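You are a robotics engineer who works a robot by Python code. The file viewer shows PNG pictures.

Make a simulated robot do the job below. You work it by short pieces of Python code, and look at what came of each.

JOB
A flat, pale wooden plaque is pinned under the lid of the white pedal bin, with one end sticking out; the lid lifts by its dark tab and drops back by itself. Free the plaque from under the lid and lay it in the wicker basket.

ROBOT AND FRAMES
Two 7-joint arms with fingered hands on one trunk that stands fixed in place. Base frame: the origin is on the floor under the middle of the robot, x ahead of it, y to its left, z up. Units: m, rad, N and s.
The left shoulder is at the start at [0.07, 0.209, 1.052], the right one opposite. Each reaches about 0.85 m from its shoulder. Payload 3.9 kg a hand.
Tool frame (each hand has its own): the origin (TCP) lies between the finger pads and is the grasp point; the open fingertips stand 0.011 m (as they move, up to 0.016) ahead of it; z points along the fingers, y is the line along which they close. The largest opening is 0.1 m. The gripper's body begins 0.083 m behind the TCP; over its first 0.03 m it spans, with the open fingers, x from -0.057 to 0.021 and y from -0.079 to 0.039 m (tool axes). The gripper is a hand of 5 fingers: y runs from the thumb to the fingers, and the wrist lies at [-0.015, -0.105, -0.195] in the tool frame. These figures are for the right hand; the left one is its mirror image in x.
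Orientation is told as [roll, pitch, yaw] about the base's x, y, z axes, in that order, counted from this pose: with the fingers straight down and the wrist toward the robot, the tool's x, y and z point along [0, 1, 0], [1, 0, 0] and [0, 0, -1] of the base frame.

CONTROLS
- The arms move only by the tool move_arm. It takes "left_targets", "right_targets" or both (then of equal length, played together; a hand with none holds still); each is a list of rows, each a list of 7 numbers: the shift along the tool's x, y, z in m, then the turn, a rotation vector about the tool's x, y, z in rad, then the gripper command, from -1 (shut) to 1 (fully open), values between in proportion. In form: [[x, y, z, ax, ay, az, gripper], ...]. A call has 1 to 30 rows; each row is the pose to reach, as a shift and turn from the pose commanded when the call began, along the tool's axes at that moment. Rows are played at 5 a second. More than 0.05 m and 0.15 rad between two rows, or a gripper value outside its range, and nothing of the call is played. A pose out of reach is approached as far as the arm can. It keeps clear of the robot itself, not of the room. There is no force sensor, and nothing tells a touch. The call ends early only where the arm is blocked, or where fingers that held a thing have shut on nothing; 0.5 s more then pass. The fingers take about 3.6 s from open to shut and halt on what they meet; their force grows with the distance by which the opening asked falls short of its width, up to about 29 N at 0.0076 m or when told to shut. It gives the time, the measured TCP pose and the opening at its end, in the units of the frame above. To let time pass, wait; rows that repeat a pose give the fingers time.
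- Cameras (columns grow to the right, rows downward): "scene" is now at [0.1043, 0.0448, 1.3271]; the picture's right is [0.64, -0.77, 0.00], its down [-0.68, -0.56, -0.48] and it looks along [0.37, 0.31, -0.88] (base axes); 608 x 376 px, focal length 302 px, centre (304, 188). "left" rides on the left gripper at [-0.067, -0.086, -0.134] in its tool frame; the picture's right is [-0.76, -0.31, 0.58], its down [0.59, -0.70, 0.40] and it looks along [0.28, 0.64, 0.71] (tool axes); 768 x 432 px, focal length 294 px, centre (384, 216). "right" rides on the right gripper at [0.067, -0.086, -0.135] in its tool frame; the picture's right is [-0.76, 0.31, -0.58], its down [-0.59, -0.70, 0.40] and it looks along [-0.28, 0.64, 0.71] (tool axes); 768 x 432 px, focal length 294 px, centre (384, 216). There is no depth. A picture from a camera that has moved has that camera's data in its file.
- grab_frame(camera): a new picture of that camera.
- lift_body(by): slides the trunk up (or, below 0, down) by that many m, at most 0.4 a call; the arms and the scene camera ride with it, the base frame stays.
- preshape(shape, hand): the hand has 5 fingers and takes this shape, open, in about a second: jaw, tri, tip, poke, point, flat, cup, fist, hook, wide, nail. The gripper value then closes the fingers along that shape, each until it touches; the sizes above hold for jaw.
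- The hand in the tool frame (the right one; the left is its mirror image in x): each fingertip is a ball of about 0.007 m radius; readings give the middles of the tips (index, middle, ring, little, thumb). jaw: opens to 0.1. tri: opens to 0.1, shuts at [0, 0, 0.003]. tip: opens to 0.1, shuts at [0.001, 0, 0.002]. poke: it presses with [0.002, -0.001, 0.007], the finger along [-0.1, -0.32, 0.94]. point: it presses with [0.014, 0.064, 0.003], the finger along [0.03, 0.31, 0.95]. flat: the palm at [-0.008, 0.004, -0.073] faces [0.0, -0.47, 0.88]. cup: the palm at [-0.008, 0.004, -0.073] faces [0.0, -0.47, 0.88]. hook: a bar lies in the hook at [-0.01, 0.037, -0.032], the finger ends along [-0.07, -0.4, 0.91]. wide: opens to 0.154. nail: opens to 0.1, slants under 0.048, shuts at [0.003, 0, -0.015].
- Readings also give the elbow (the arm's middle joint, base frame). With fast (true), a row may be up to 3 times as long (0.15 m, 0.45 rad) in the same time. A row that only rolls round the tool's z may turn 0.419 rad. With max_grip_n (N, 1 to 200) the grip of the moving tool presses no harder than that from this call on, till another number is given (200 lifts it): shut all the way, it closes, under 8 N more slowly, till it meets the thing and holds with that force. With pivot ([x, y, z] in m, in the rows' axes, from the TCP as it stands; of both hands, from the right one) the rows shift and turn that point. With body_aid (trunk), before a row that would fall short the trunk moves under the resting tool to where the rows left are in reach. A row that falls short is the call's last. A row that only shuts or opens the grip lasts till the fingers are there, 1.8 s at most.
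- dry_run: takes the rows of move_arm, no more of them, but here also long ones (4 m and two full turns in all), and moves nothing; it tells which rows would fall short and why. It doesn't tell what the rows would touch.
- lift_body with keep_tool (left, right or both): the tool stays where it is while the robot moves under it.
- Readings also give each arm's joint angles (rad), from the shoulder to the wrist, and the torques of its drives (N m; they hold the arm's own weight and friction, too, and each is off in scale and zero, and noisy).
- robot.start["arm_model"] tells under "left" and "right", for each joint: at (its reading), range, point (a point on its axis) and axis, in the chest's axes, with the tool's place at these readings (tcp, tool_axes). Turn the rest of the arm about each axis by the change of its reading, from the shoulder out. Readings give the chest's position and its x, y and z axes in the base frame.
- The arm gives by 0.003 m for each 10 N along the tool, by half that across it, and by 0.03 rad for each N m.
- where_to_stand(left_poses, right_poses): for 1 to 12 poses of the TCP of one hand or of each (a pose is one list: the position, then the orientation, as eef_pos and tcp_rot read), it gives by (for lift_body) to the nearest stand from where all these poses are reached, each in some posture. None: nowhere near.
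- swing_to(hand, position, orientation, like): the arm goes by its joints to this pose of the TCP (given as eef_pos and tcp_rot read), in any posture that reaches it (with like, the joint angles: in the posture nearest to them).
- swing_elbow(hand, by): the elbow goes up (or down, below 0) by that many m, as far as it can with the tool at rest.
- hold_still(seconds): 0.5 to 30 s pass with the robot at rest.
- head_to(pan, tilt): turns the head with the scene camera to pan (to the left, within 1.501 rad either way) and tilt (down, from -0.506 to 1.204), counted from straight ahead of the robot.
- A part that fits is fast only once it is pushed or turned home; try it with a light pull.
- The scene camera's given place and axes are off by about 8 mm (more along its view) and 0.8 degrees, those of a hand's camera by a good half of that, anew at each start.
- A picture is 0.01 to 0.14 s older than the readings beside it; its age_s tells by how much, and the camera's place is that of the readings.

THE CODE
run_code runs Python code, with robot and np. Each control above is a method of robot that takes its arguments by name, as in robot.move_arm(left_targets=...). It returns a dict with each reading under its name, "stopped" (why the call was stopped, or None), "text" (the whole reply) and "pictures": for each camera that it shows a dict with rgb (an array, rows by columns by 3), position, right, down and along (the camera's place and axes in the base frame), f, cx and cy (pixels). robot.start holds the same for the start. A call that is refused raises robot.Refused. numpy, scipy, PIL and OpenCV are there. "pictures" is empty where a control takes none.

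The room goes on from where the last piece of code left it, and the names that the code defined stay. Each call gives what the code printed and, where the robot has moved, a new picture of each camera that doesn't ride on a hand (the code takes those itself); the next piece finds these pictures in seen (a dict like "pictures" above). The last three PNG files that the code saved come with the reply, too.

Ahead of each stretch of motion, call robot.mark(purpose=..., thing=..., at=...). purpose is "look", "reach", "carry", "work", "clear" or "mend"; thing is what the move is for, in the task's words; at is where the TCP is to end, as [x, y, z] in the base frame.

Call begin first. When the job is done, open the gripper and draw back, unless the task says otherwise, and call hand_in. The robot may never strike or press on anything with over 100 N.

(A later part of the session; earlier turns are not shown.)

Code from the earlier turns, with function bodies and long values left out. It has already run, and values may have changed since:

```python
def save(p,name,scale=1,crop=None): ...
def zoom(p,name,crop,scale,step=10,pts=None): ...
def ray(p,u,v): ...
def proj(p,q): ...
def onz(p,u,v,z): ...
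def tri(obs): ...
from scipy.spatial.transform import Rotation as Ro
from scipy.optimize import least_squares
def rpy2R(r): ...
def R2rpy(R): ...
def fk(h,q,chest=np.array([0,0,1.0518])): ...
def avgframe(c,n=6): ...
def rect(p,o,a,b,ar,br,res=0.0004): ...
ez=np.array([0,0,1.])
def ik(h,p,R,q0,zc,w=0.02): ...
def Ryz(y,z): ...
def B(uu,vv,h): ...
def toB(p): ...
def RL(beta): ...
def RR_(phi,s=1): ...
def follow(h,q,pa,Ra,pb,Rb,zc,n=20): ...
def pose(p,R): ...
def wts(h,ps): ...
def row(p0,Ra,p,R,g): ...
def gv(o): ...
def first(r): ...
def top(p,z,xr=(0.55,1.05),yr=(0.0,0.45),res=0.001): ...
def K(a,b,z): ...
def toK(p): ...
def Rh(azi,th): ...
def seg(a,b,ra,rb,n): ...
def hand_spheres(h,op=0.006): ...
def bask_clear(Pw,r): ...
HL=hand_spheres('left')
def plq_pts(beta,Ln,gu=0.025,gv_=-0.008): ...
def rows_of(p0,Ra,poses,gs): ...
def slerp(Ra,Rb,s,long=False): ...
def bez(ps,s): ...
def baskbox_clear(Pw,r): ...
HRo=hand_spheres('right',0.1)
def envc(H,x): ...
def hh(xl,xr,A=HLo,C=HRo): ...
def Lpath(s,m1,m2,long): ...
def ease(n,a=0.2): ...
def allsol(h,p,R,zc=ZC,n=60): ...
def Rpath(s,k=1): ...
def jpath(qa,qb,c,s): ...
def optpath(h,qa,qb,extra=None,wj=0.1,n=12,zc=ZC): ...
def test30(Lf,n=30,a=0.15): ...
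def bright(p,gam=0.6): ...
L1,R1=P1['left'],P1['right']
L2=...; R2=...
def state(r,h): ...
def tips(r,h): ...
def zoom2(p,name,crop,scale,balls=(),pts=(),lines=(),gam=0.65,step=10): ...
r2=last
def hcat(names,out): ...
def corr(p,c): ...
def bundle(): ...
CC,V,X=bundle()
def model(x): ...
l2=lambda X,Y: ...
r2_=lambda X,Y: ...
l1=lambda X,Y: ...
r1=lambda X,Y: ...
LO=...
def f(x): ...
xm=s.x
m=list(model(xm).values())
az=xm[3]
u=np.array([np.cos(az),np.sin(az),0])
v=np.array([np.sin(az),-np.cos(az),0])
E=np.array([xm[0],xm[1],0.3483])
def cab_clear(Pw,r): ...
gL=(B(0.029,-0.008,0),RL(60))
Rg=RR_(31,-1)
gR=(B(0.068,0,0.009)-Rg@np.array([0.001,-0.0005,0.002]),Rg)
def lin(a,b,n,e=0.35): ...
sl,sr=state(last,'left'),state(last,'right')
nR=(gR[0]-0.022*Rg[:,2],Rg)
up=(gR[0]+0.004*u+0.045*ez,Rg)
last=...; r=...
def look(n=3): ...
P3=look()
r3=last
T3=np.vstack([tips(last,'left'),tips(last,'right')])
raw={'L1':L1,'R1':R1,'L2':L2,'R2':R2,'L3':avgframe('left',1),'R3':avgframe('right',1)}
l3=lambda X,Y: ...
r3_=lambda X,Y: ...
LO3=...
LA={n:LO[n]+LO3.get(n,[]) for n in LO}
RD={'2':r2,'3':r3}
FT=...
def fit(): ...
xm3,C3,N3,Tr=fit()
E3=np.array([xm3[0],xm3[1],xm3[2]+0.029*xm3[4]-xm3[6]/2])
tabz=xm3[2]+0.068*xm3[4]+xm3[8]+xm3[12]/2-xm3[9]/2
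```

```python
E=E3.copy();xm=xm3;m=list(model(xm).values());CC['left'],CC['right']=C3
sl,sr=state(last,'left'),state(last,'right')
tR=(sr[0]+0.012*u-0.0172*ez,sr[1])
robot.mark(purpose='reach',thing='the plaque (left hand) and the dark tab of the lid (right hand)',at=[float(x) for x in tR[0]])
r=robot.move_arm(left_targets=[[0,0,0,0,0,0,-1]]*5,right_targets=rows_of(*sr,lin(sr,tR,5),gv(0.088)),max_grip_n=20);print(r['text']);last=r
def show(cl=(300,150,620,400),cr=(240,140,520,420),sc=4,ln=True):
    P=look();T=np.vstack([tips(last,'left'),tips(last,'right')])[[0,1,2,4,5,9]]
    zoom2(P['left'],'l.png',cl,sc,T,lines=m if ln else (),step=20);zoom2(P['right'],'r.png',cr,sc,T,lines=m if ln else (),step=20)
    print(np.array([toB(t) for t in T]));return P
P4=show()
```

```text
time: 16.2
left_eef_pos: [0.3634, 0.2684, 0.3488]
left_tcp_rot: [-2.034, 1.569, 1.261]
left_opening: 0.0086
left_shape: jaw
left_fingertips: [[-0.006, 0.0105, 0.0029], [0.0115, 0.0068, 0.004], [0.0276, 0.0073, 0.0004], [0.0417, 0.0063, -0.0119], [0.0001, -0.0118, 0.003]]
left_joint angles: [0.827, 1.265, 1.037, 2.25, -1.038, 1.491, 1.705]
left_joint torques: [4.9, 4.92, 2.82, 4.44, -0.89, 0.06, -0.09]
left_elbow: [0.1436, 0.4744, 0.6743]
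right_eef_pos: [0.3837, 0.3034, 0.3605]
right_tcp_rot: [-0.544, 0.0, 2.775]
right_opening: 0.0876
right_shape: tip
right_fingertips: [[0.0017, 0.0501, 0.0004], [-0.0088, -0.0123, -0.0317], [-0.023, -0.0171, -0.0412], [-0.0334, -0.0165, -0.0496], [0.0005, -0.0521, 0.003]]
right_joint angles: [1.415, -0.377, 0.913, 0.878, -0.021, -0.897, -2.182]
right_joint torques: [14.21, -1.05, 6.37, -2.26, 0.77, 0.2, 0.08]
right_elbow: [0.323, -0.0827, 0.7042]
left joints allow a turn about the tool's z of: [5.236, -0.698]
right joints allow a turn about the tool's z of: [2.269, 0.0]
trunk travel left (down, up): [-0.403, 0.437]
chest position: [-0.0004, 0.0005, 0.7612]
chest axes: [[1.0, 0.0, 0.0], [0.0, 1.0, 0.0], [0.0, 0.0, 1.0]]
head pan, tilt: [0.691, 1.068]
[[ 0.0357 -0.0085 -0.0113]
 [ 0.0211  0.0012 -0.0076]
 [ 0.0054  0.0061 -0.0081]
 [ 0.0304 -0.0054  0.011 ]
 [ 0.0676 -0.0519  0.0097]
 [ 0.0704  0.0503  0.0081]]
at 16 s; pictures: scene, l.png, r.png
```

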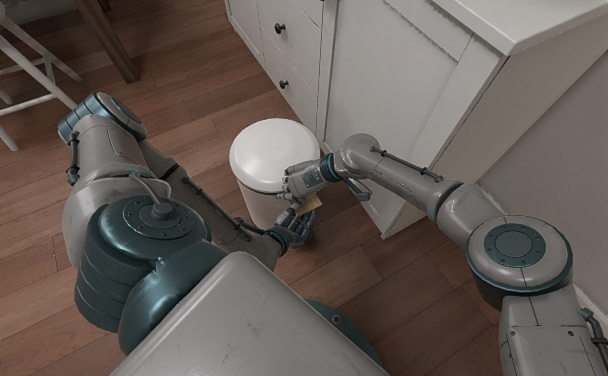

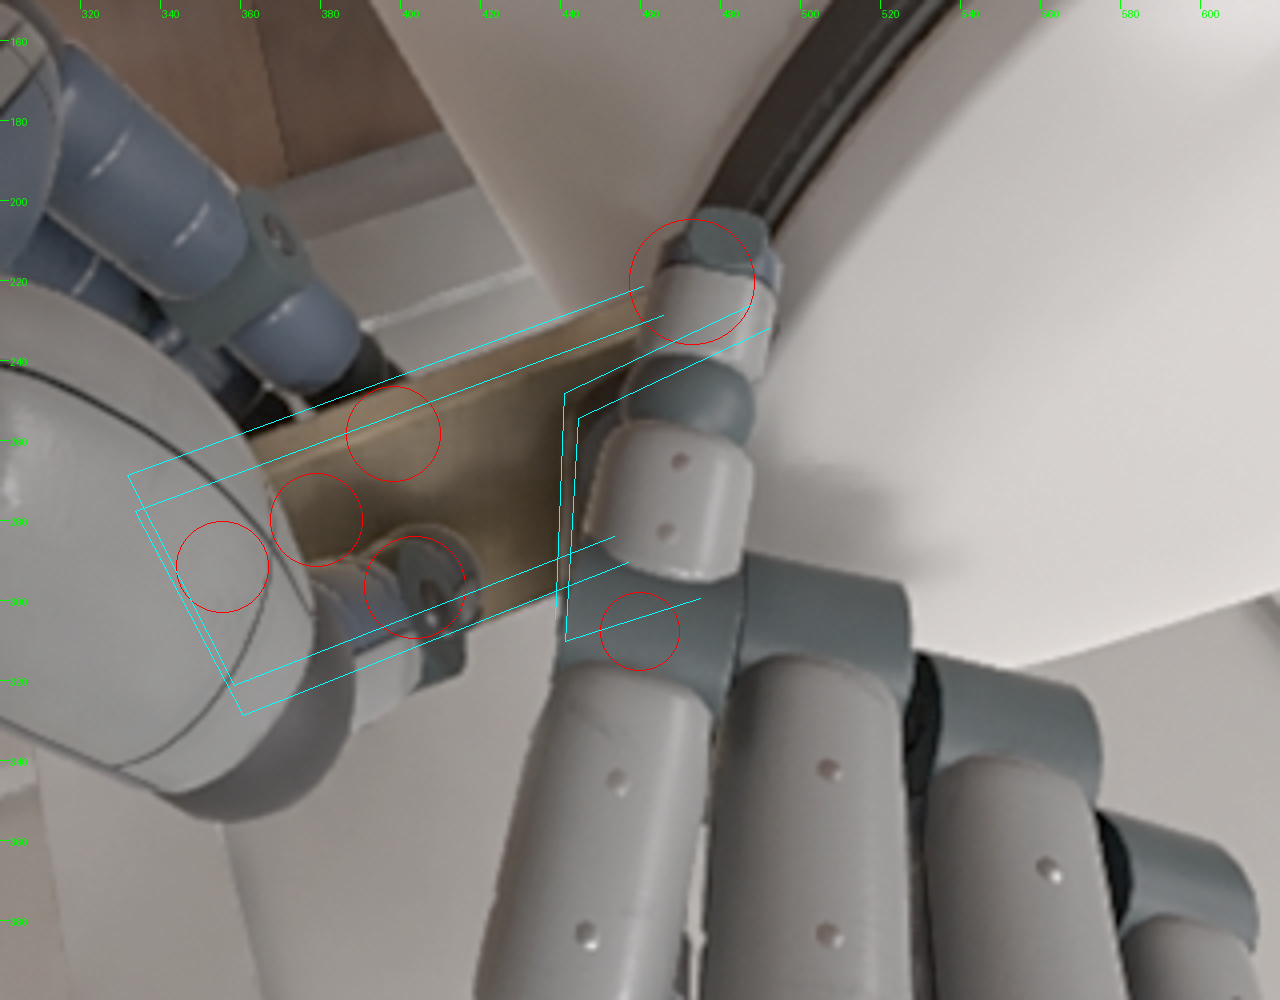

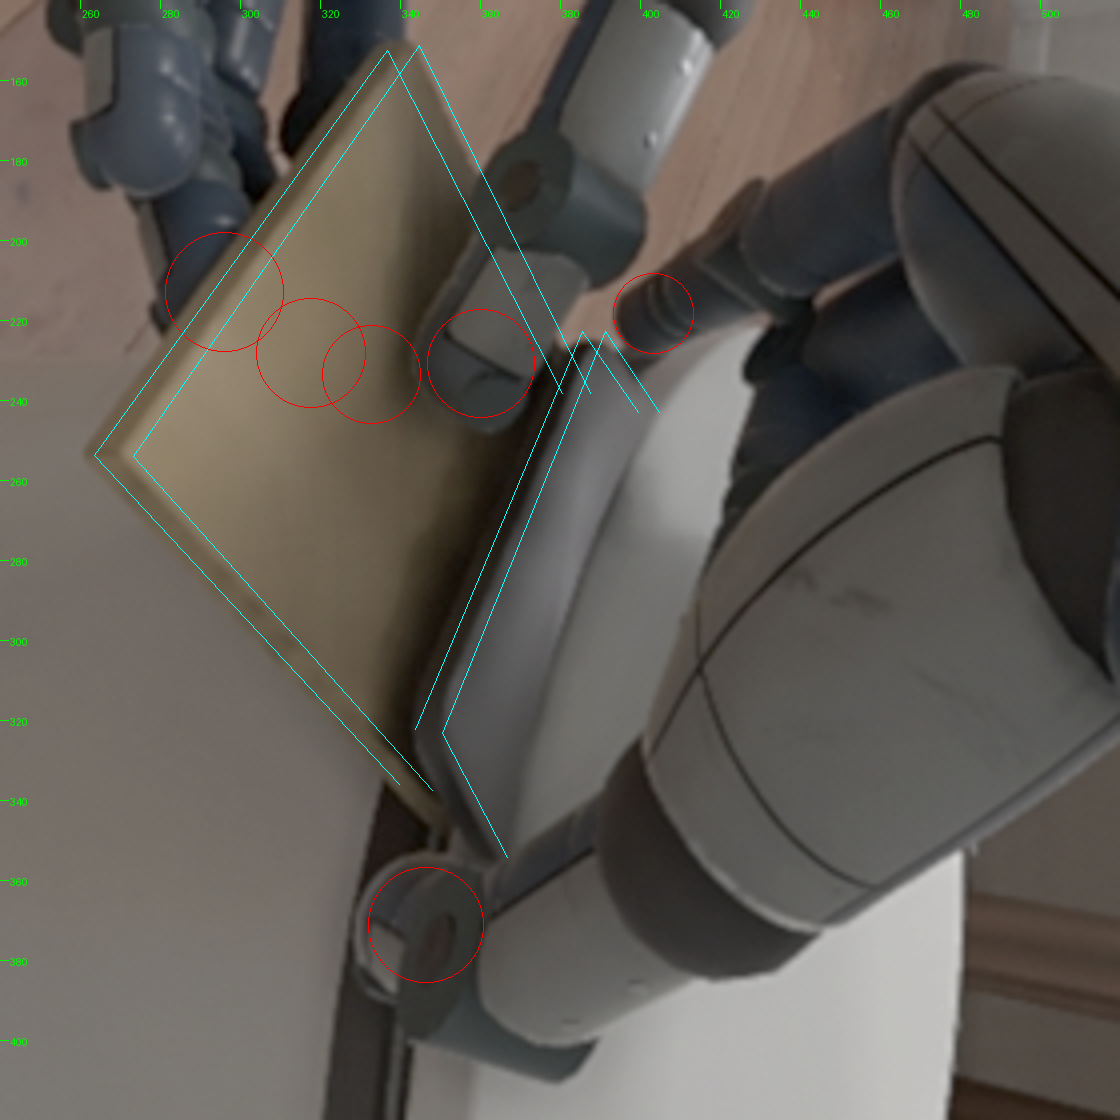

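```python
robot.mark(purpose='reach',thing='the dark tab of the lid',at=[float(x) for x in tR[0]])
r=robot.move_arm(right_targets=[[0,0,0,0,0,0,-1]],max_grip_n=20);last=r
def brief(r):
    print('t',r['time'],'stopped',r['stopped'],'chest',r['chest position'])
    for h in ('left','right'): print(h,r[h+'_eef_pos'],r[h+'_tcp_rot'],'open',r[h+'_opening'],'\n  q',r[h+'_joint angles'],'\n  tq',r[h+'_joint torques'],'\n  tips',r[h+'_fingertips'])
brief(r);P5=show()
```

```text
t 17.9 stopped None chest [-0.0005, 0.0004, 0.7612]
left [0.3627, 0.2682, 0.3486] [-1.858, 1.565, 1.435] open 0.0 
  q [0.827, 1.265, 1.037, 2.25, -1.038, 1.492, 1.702] 
  tq [4.47, 5.25, 2.55, 3.62, -0.67, 0.21, 0.08] 
  tips [[-0.0094, 0.0058, 0.0012], [0.0116, 0.006, 0.0026], [0.0274, 0.0048, 0.0001], [0.0419, 0.0038, -0.0127], [-0.0011, -0.0098, 0.0024]]
right [0.3832, 0.3019, 0.3619] [-0.544, 0.0, 2.775] open 0.068 
  q [1.419, -0.374, 0.913, 0.883, -0.021, -0.894, -2.182] 
  tq [14.43, -1.26, 7.01, -2.65, 0.87, 0.69, -0.02] 
  tips [[-0.0001, 0.04, 0.0026], [-0.0081, -0.0151, -0.0403], [-0.0232, -0.0191, -0.0478], [-0.0322, -0.0182, -0.0571], [0.0005, -0.0429, 0.003]]
[[ 0.0374 -0.0123 -0.0067]
 [ 0.0199 -0.0006 -0.0071]
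 [ 0.0049  0.0052 -0.0059]
 [ 0.0307 -0.0071  0.0088]
 [ 0.0687 -0.0417  0.0101]
 [ 0.0688  0.0412  0.0095]]
at 18 s; pictures: scene, l.png, r.png
```

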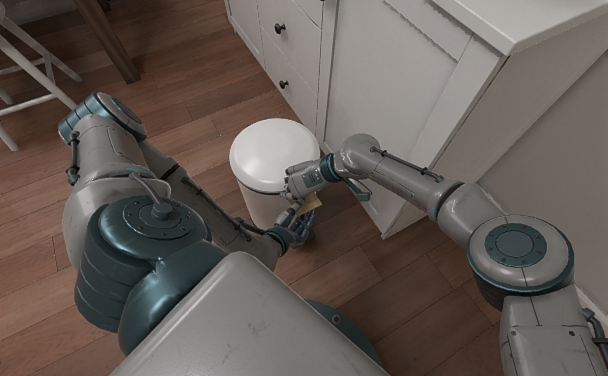

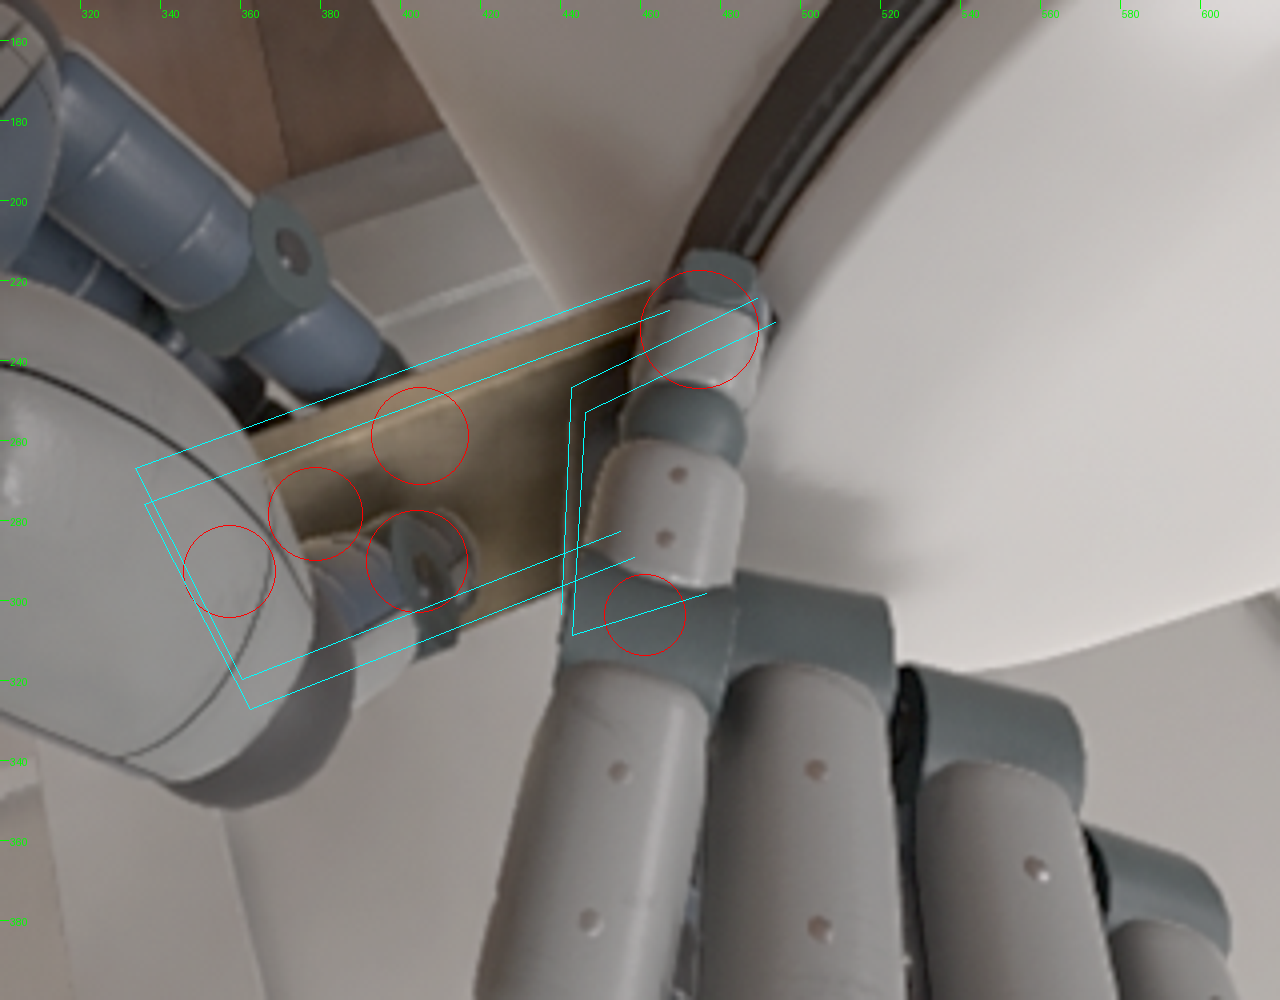

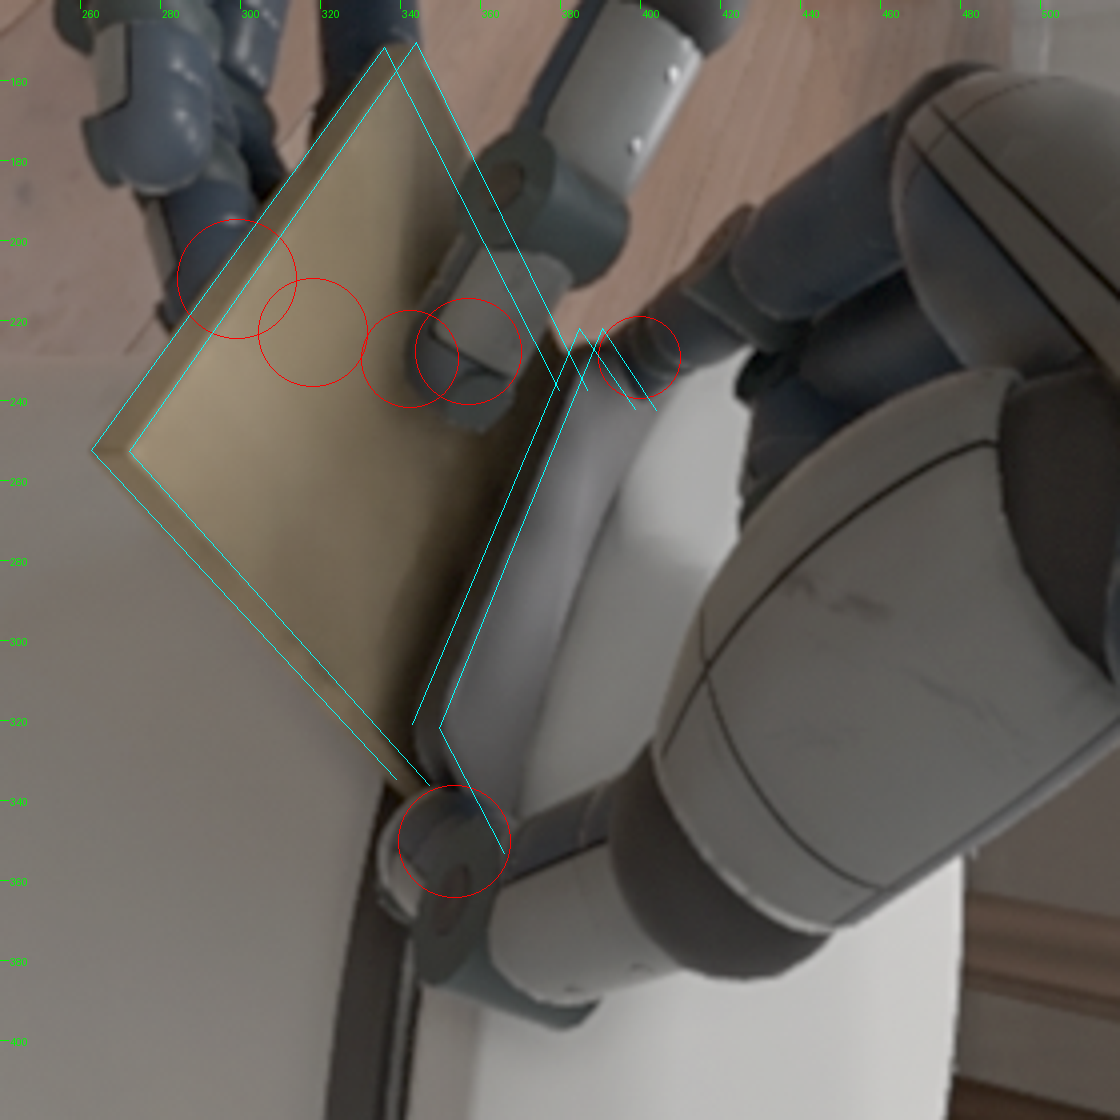

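```python
sr=state(last,'right');sr_tab=sr
hinge=B(0.325,0,-0.003);pin=tips(last,'right')[[0,4]].mean(0)
def arc(th): return (sr_tab[0]+(hinge+Ro.from_rotvec(-v*np.radians(th)).apply(pin-hinge))-pin,sr_tab[1])
for TH in (14,12,10,8):
    RT=rows_of(*sr,[arc(TH*s) for s in ease(8,0.4)],-1)
    d=robot.dry_run(right_targets=RT);print(TH,toB(arc(TH)[0]),first(d))
    if 'every row' in d['text']: break
robot.mark(purpose='work',thing='the lid of the pedal bin, lifted by its dark tab',at=[float(x) for x in arc(TH)[0]])
r=robot.move_arm(right_targets=RT);last=r;brief(r)
P6=show((200,60,768,432),(150,60,600,432),2.5,False)
```

```text
14 [ 0.0782 -0.0017  0.0739] every row is in reach
t 19.8 stopped None chest [-0.0005, 0.0004, 0.7612]
left [0.3627, 0.2682, 0.3487] [-2.164, 1.567, 1.129] open 0.0 
  q [0.827, 1.265, 1.037, 2.25, -1.038, 1.492, 1.703] 
  tq [5.38, 4.93, 2.69, 4.63, -0.81, 0.01, -0.09] 
  tips [[-0.0091, 0.0048, 0.0013], [0.01, 0.0068, 0.0026], [0.0264, 0.0054, 0.0003], [0.0419, 0.0038, -0.0127], [-0.0021, -0.0092, 0.0033]]
right [0.3872, 0.313, 0.4222] [-0.541, 0.004, 2.774] open 0.0676 
  q [1.576, -0.356, 0.97, 0.984, 0.007, -0.913, -2.086] 
  tq [14.87, -0.36, 7.97, -4.74, 1.1, 0.75, -0.04] 
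  tips [[-0.0001, 0.04, 0.0026], [-0.0085, -0.0166, -0.0475], [-0.0237, -0.0191, -0.0552], [-0.0325, -0.0167, -0.0616], [0.0009, -0.0431, 0.0029]]
[[ 0.0372 -0.012  -0.0057]
 [ 0.0213 -0.0014 -0.0077]
 [ 0.0059  0.0048 -0.0064]
 [ 0.032  -0.0068  0.0083]
 [ 0.0805 -0.042   0.0703]
 [ 0.0801  0.0411  0.0698]]
at 20 s; pictures: scene, l.png, r.png
```

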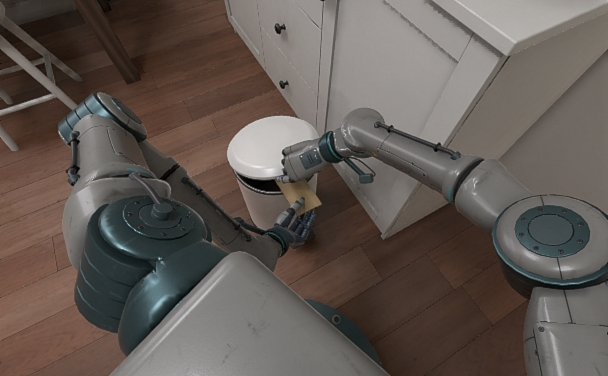

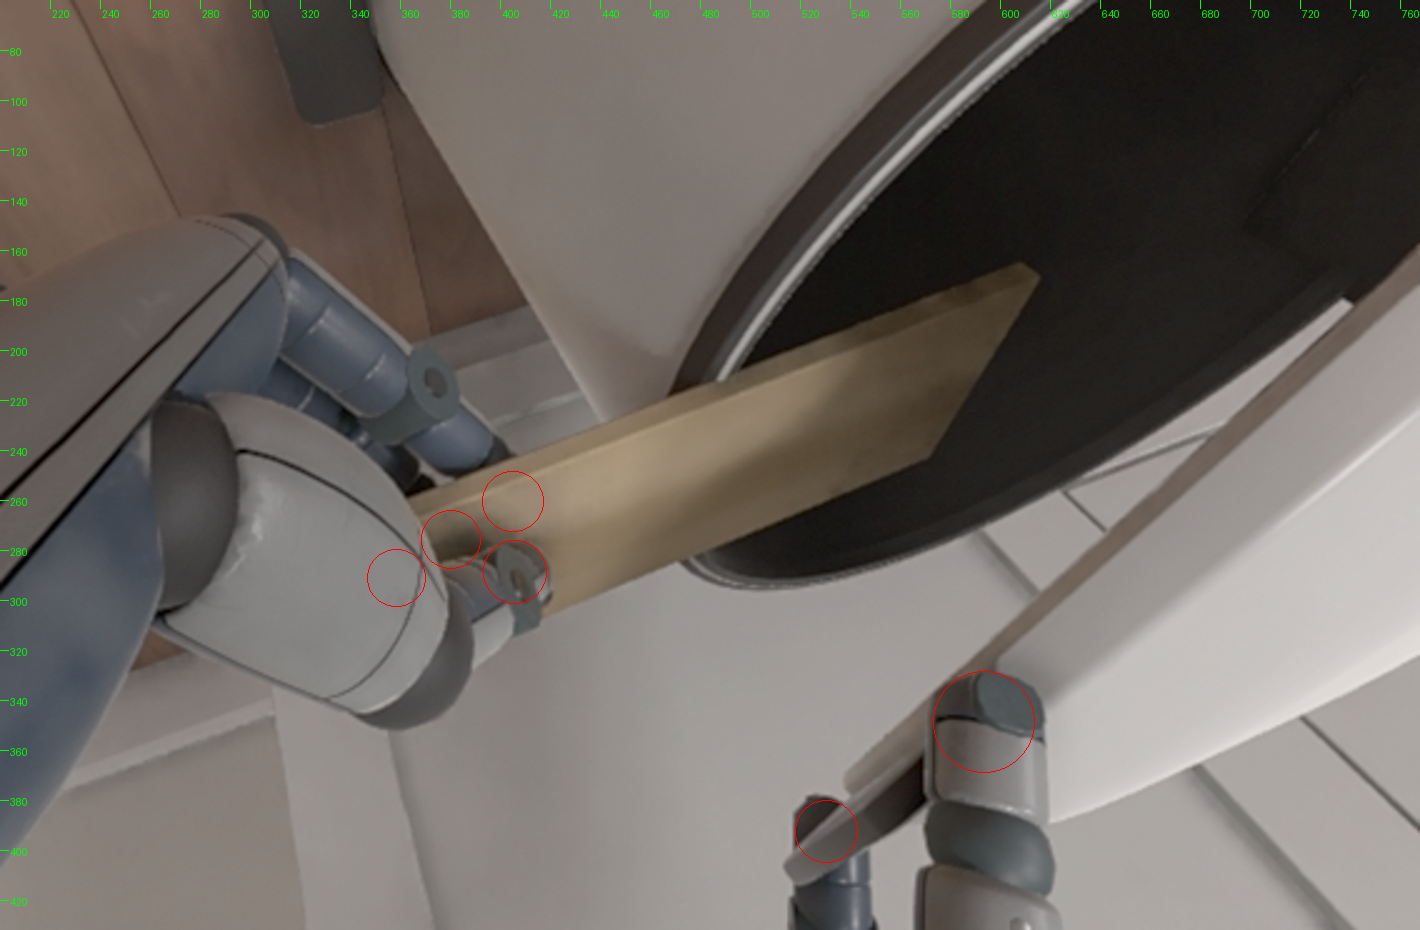

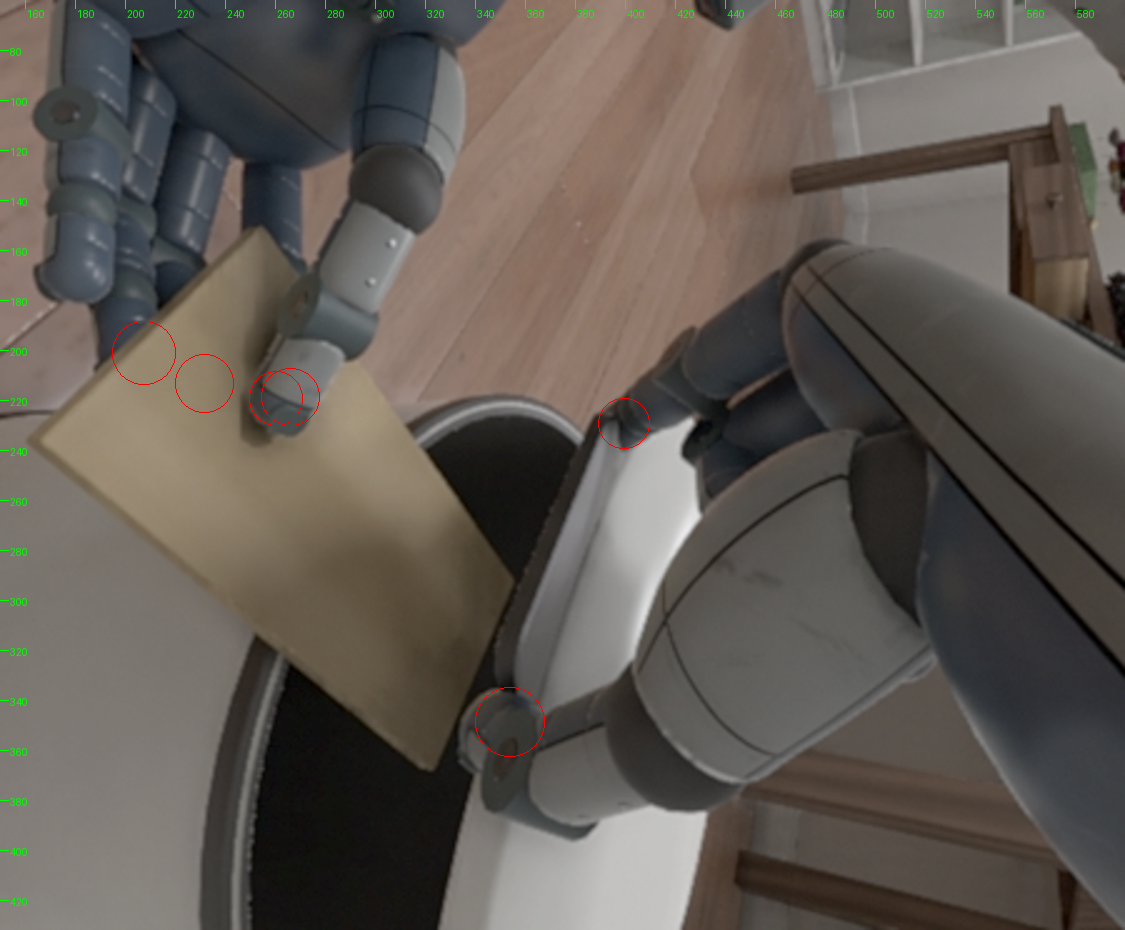

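```python
a=tri([(P6['left'],200+1041/2.5,60+277/2.5),(P6['right'],150+515/2.5,60+580/2.5)]);b=tri([(P6['left'],200+931/2.5,60+458/2.5),(P6['right'],150+432/2.5,60+771/2.5)])
print(toB(a[0]),a[1],toB(b[0]),b[1]);Ln=(toB(a[0])[0]+toB(b[0])[0])/2
sl=state(last,'left');D=Ln-0.015
Lp=[(sl[0]-D*s*u+0.012*min(1,s*7)*ez,sl[1]) for s in ease(10,0.4)]
LT=rows_of(*sl,Lp,-1);d=robot.dry_run(left_targets=LT);print(first(d))
if 'every row' in d['text']:
    robot.mark(purpose='work',thing='the plaque, drawn out from under the lid',at=[float(x) for x in Lp[-1][0]])
    r=robot.move_arm(left_targets=LT);last=r;brief(r)
P7=show((200,60,768,432),(0,0,600,432),2.2,False)
```

```text
[ 0.1602 -0.0361 -0.001 ] [array([-1.1, -0.3]), array([0.5, 0.2])] [ 0.1614  0.0342 -0.0015] [array([-1.9, -0.7]), array([1.4, 0.5])]
every row is in reach
t 22.3 stopped None chest [0.0006, -0.0, 0.7616]
left [0.3107, 0.1325, 0.3603] [-2.037, 1.569, 1.257] open 0.0012 
  q [0.639, 0.806, 1.112, 2.257, -1.283, 2.133, 1.283] 
  tq [4.99, 1.86, 1.9, 6.05, -1.06, -0.18, -0.15] 
  tips [[-0.0052, 0.0073, 0.0019], [0.0096, 0.0049, 0.0026], [0.0264, 0.0026, -0.0002], [0.0419, 0.0038, -0.0127], [-0.0022, -0.0083, 0.0019]]
right [0.3876, 0.3128, 0.4223] [-0.543, 0.001, 2.774] open 0.0668 
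  q [1.576, -0.356, 0.97, 0.984, 0.007, -0.913, -2.086] 
  tq [14.47, -0.32, 8.15, -3.7, 1.02, 0.86, -0.11] 
  tips [[-0.0001, 0.04, 0.0026], [-0.008, -0.0146, -0.0489], [-0.0224, -0.0189, -0.0548], [-0.0317, -0.0172, -0.0626], [0.0009, -0.0431, 0.0029]]
[[-0.1112 -0.0088  0.0034]
 [-0.1237 -0.0008  0.0058]
 [-0.1397  0.0052  0.0081]
 [-0.1139 -0.0073  0.019 ]
 [ 0.0805 -0.0416  0.0705]
 [ 0.0801  0.0415  0.0698]]
at 22 s; pictures: scene, l.png, r.png
```

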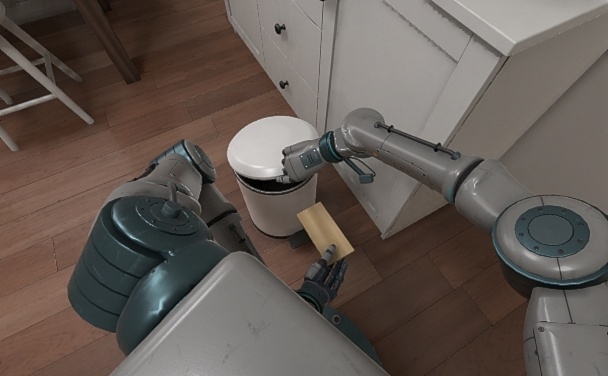

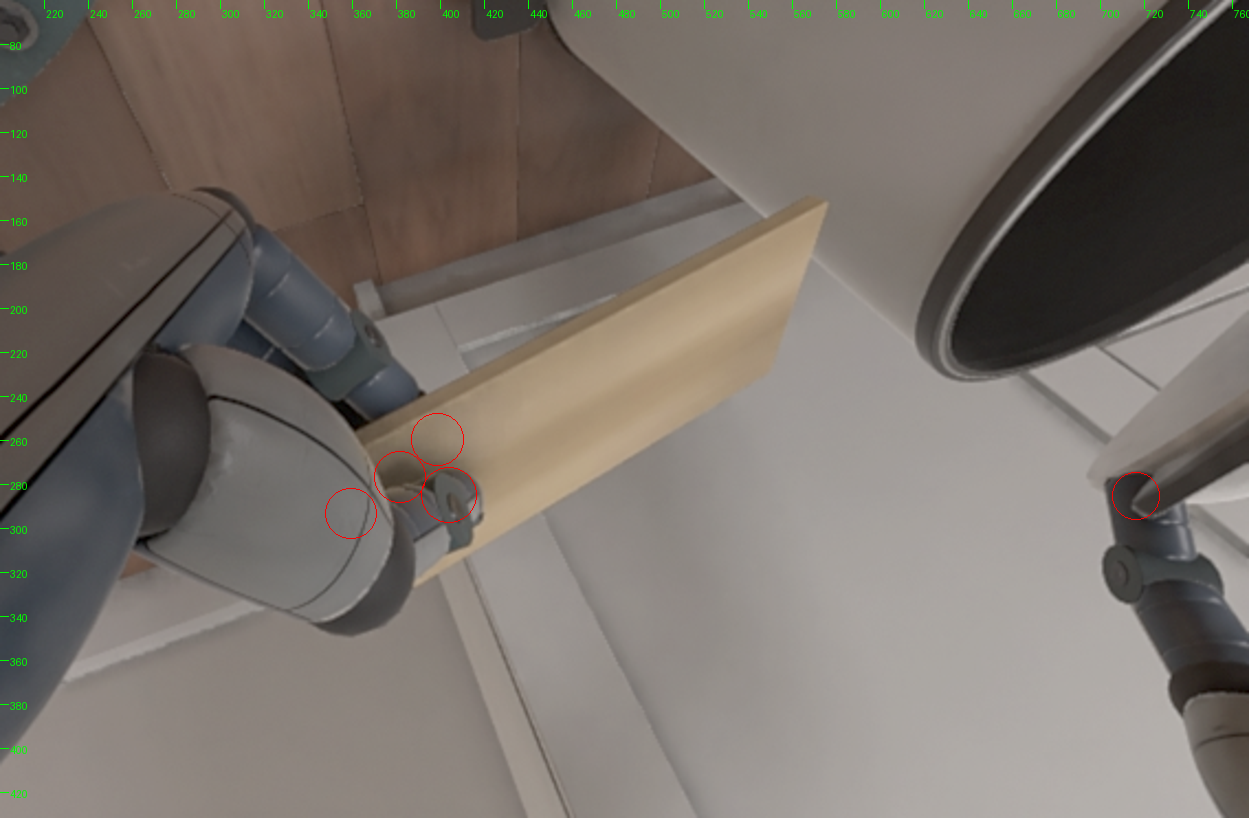

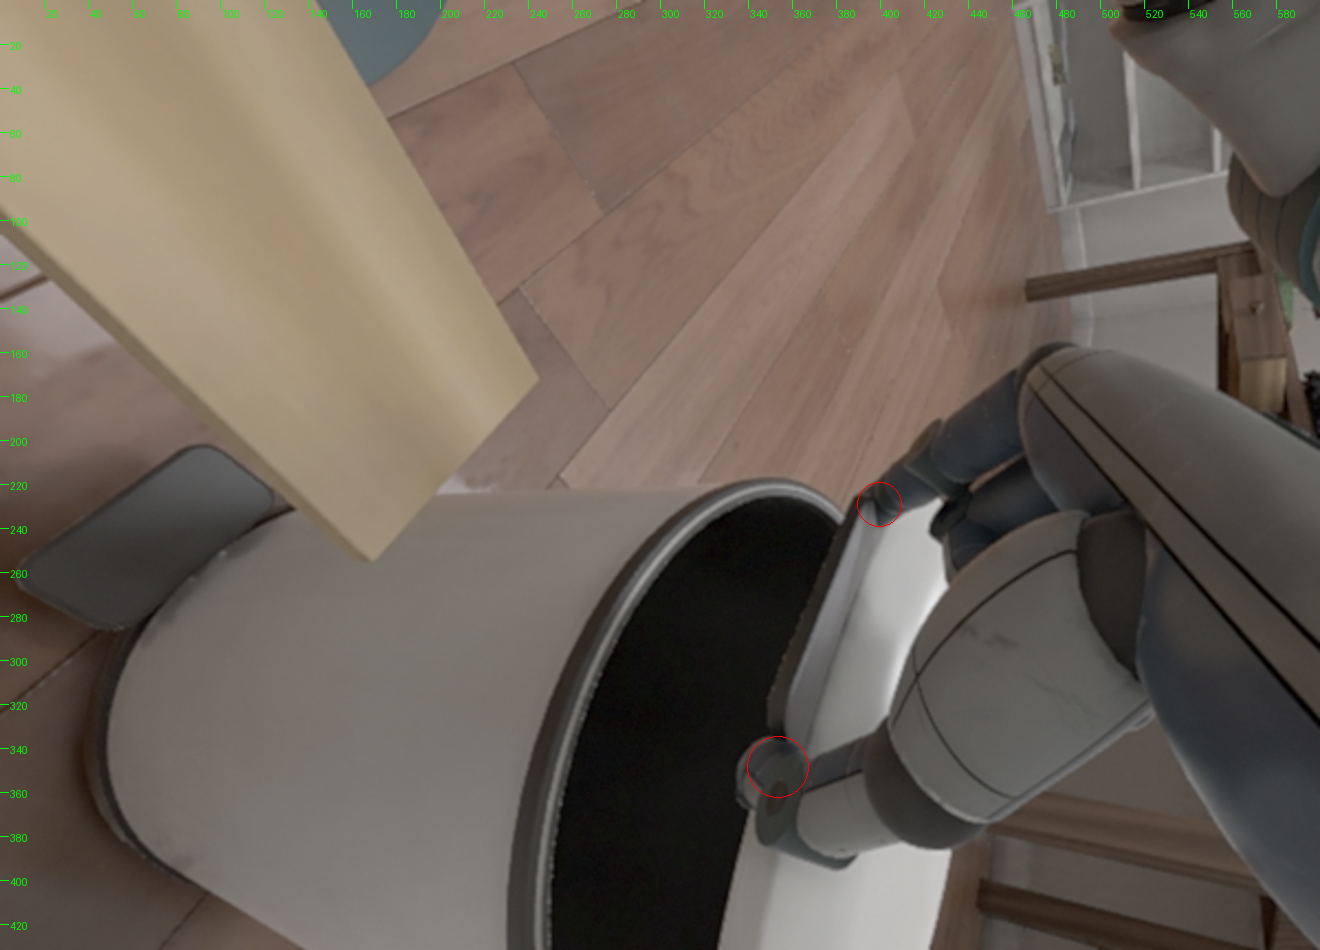

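```python
sl=state(last,'left')
a=tri([(P7['left'],200+828/2.2,60+202/2.2),(P7['right'],540/2.2,379/2.2)]);b=tri([(P7['left'],200+771/2.2,60+376/2.2),(P7['right'],374/2.2,561/2.2)])
print(toB(a[0]),a[1],toB(b[0]),b[1]);tipA,tipB=sl[1].T@(a[0]-sl[0]),sl[1].T@(b[0]-sl[0]);print(tipA,tipB)
sr=state(last,'right')
Rp=[arc(14-14.8*s) for s in ease(9,0.4)]
Rp=[(p-arc(14)[0]+sr[0],sr[1]@Ro.from_rotvec([0,0,0]).as_matrix()) for p,_ in Rp]
RT=rows_of(*sr,Rp+[Rp[-1]],[-1]*9+[gv(0.094)]);d=robot.dry_run(right_targets=RT);print(first(d))
if 'every row' in d['text']:
    robot.mark(purpose='work',thing='the lid of the pedal bin, lowered by its dark tab',at=[float(x) for x in Rp[-1][0]])
    r=robot.move_arm(right_targets=RT);last=r;brief(r)
P8=show((200,60,768,432),(0,0,600,432),2.2,False)
```

```text
[ 0.0131 -0.0314 -0.0138] [array([-1.6,  0.3]), array([1.4, 0.4])] [ 0.0122  0.0381 -0.0048] [array([-1.3,  0.2]), array([2.1, 0.5])]
[-0.1242  0.0248  0.0445] [-0.0887  0.0157  0.1042]
every row is in reach
t 25.4 stopped None chest [0.0006, 0.0001, 0.7615]
left [0.3102, 0.1326, 0.3602] [-2.017, 1.57, 1.274] open 0.0015 
  q [0.639, 0.806, 1.112, 2.258, -1.285, 2.133, 1.283] 
  tq [5.2, 2.19, 2.67, 6.05, -0.98, -0.28, -0.04] 
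  tips [[-0.0049, 0.007, 0.0012], [0.0096, 0.0049, 0.0026], [0.0264, 0.0026, -0.0002], [0.0419, 0.0038, -0.0127], [-0.0006, -0.0096, 0.0021]]
right [0.385, 0.3032, 0.3574] [-0.543, 0.001, 2.774] open 0.0945 
  q [1.403, -0.377, 0.915, 0.867, -0.028, -0.899, -2.185] 
  tq [13.73, -1.6, 6.48, -2.36, 0.78, 0.09, 0.1] 
  tips [[0.0013, 0.0532, 0.0004], [-0.008, -0.0124, -0.0329], [-0.0228, -0.0173, -0.0413], [-0.033, -0.0164, -0.0514], [0.0001, -0.0549, 0.0034]]
[[-0.1119 -0.0098  0.0036]
 [-0.1238 -0.0013  0.0057]
 [-0.1398  0.0046  0.008 ]
 [-0.1152 -0.0068  0.0202]
 [ 0.0682 -0.0537  0.0067]
 [ 0.0712  0.0544  0.0049]]
at 25 s; pictures: scene, l.png, r.png
```

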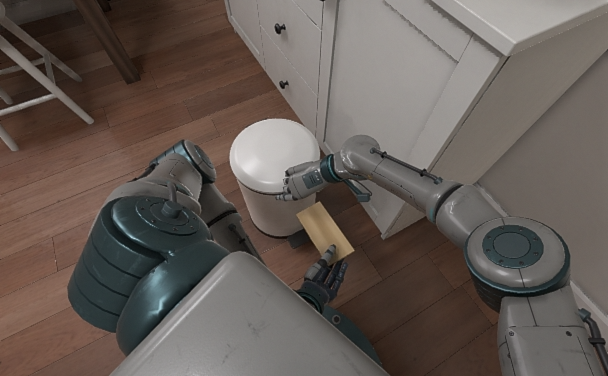

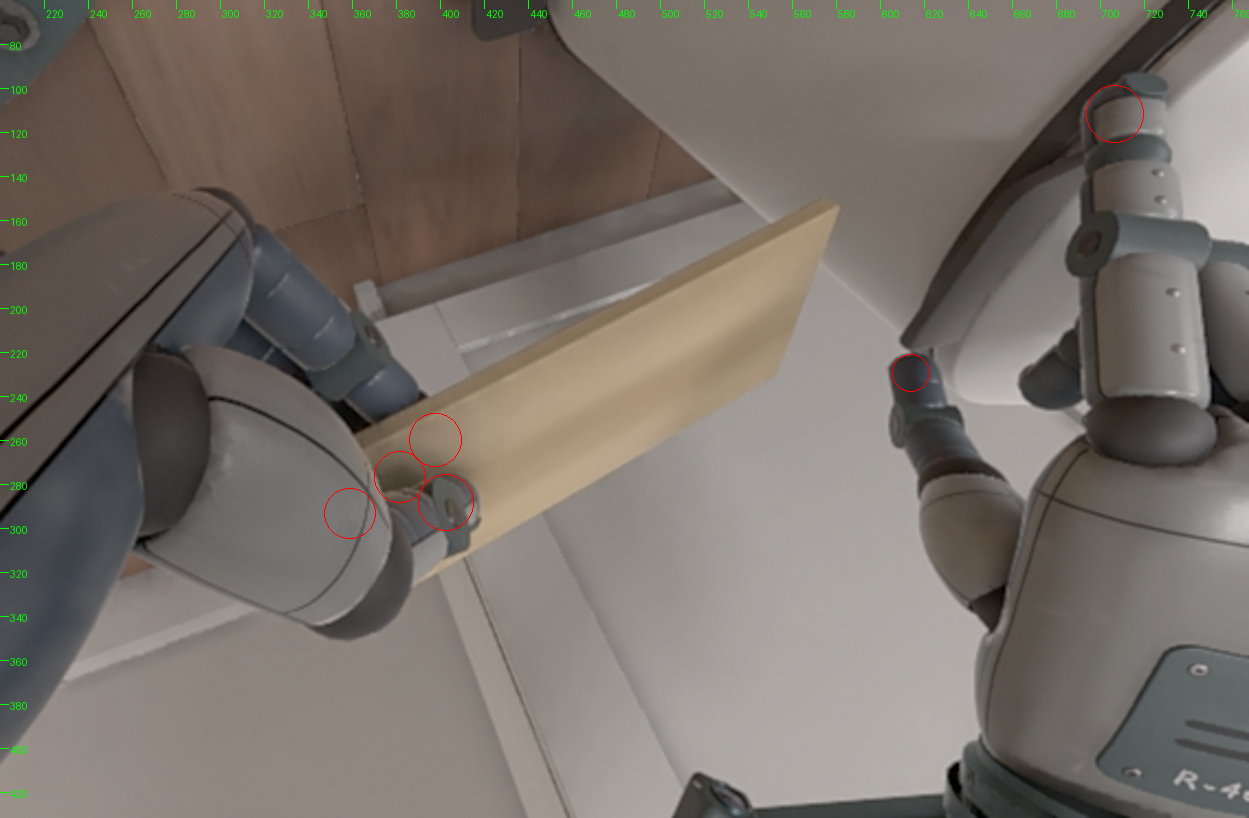

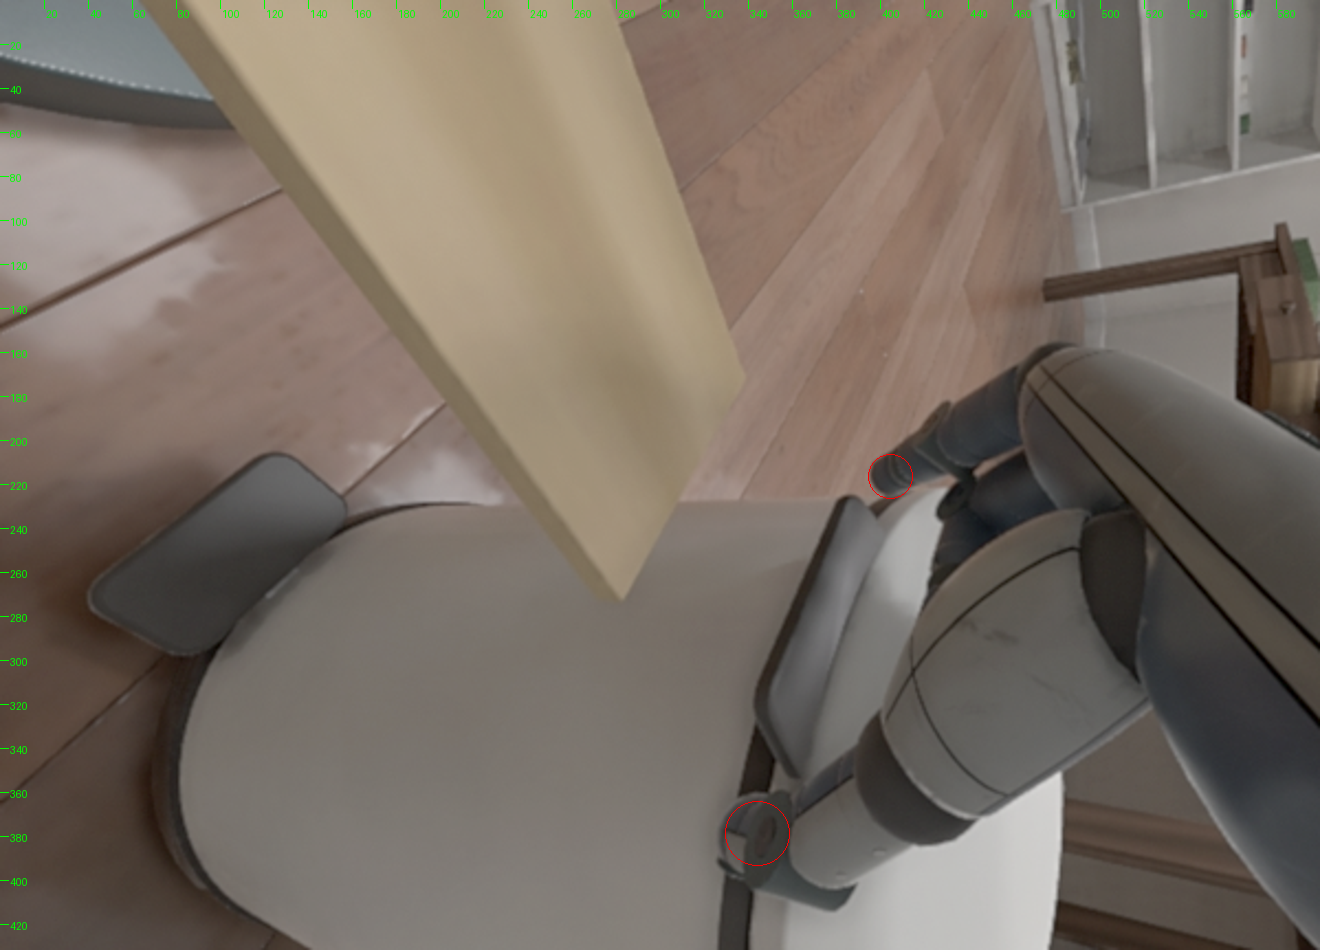

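```python
sl,sr=state(last,'left'),state(last,'right')
a=tri([(P8['left'],200+839/2.2,60+207/2.2),(P8['right'],745/2.2,376/2.2)]);b=tri([(P8['left'],200+777/2.2,60+376/2.2),(P8['right'],624/2.2,602/2.2)])
tipA,tipB=sl[1].T@(a[0]-sl[0]),sl[1].T@(b[0]-sl[0]);print(tipA,tipB,a[1],b[1])
S8=corr(seen['scene'],CC['scene'])
endR=B(-0.32,0.11,0.16)
Rp=[(bez([sr[0],sr[0]-0.15*sr[1][:,2],B(-0.15,0.01,0.17),endR],s),sr[1]) for s in ease(15,0.35)]
print('env',min(envc(HRo,x) for x in Rp),'hh',min(hh(sl,x,HL) for x in Rp))
RT=rows_of(*sr,Rp,gv(0.094));d=robot.dry_run(right_targets=RT);print(first(d))
if 'every row' in d['text']:
    robot.mark(purpose='clear',thing='the dark tab of the lid',at=[float(x) for x in endR])
    r=robot.move_arm(right_targets=RT);last=r
    if not r['stopped']:
        robot.mark(purpose='carry',thing='the plaque, to the wicker basket',at=[float(x) for x in K(0.15,0.085,0.85)])
        r=robot.lift_body(by=0.4);last=r
    brief(r)
P9=look();save(bright(P9['left'],.7),'l.png',1.6);S9=corr(avgframe('scene',4),CC['scene']);zoom(bright(S9,.8),'s.png',(280,0,560,280),4,20)
```

```text
[-0.1243  0.0201  0.0414] [-0.0906  0.0141  0.1026] [array([-1.7, -0.1]), array([1.4, 0.5])] [array([-1.1, -0.1]), array([1.6, 0.5])]
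env 0.07161061320009804 hh 0.06930403562600107
every row is in reach
t 34.1 stopped None chest [0.0009, -0.0002, 1.1615]
left [0.3095, 0.1313, 0.7599] [-1.894, 1.569, 1.4] open 0.0001 
  q [0.635, 0.808, 1.115, 2.255, -1.283, 2.128, 1.285] 
  tq [5.47, 2.48, 2.42, 6.26, -1.02, -0.19, -0.15] 
  tips [[-0.0055, 0.0067, 0.002], [0.0112, 0.005, 0.0028], [0.0265, 0.0021, -0.0001], [0.0419, 0.0038, -0.0127], [0.0009, -0.0097, 0.0026]]
right [0.3467, -0.1004, 0.911] [-0.543, 0.001, 2.774] open 0.0946 
  q [2.286, 0.96, 0.529, 2.149, -0.15, -1.133, -2.279] 
  tq [10.19, -2.39, 7.01, -1.32, 0.83, 0.11, 0.02] 
  tips [[0.0013, 0.0532, 0.0004], [-0.008, -0.0124, -0.0329], [-0.0239, -0.0164, -0.0403], [-0.0332, -0.0158, -0.049], [0.0001, -0.0549, 0.0034]]
at 34 s; pictures: scene, l.png, s.png
```

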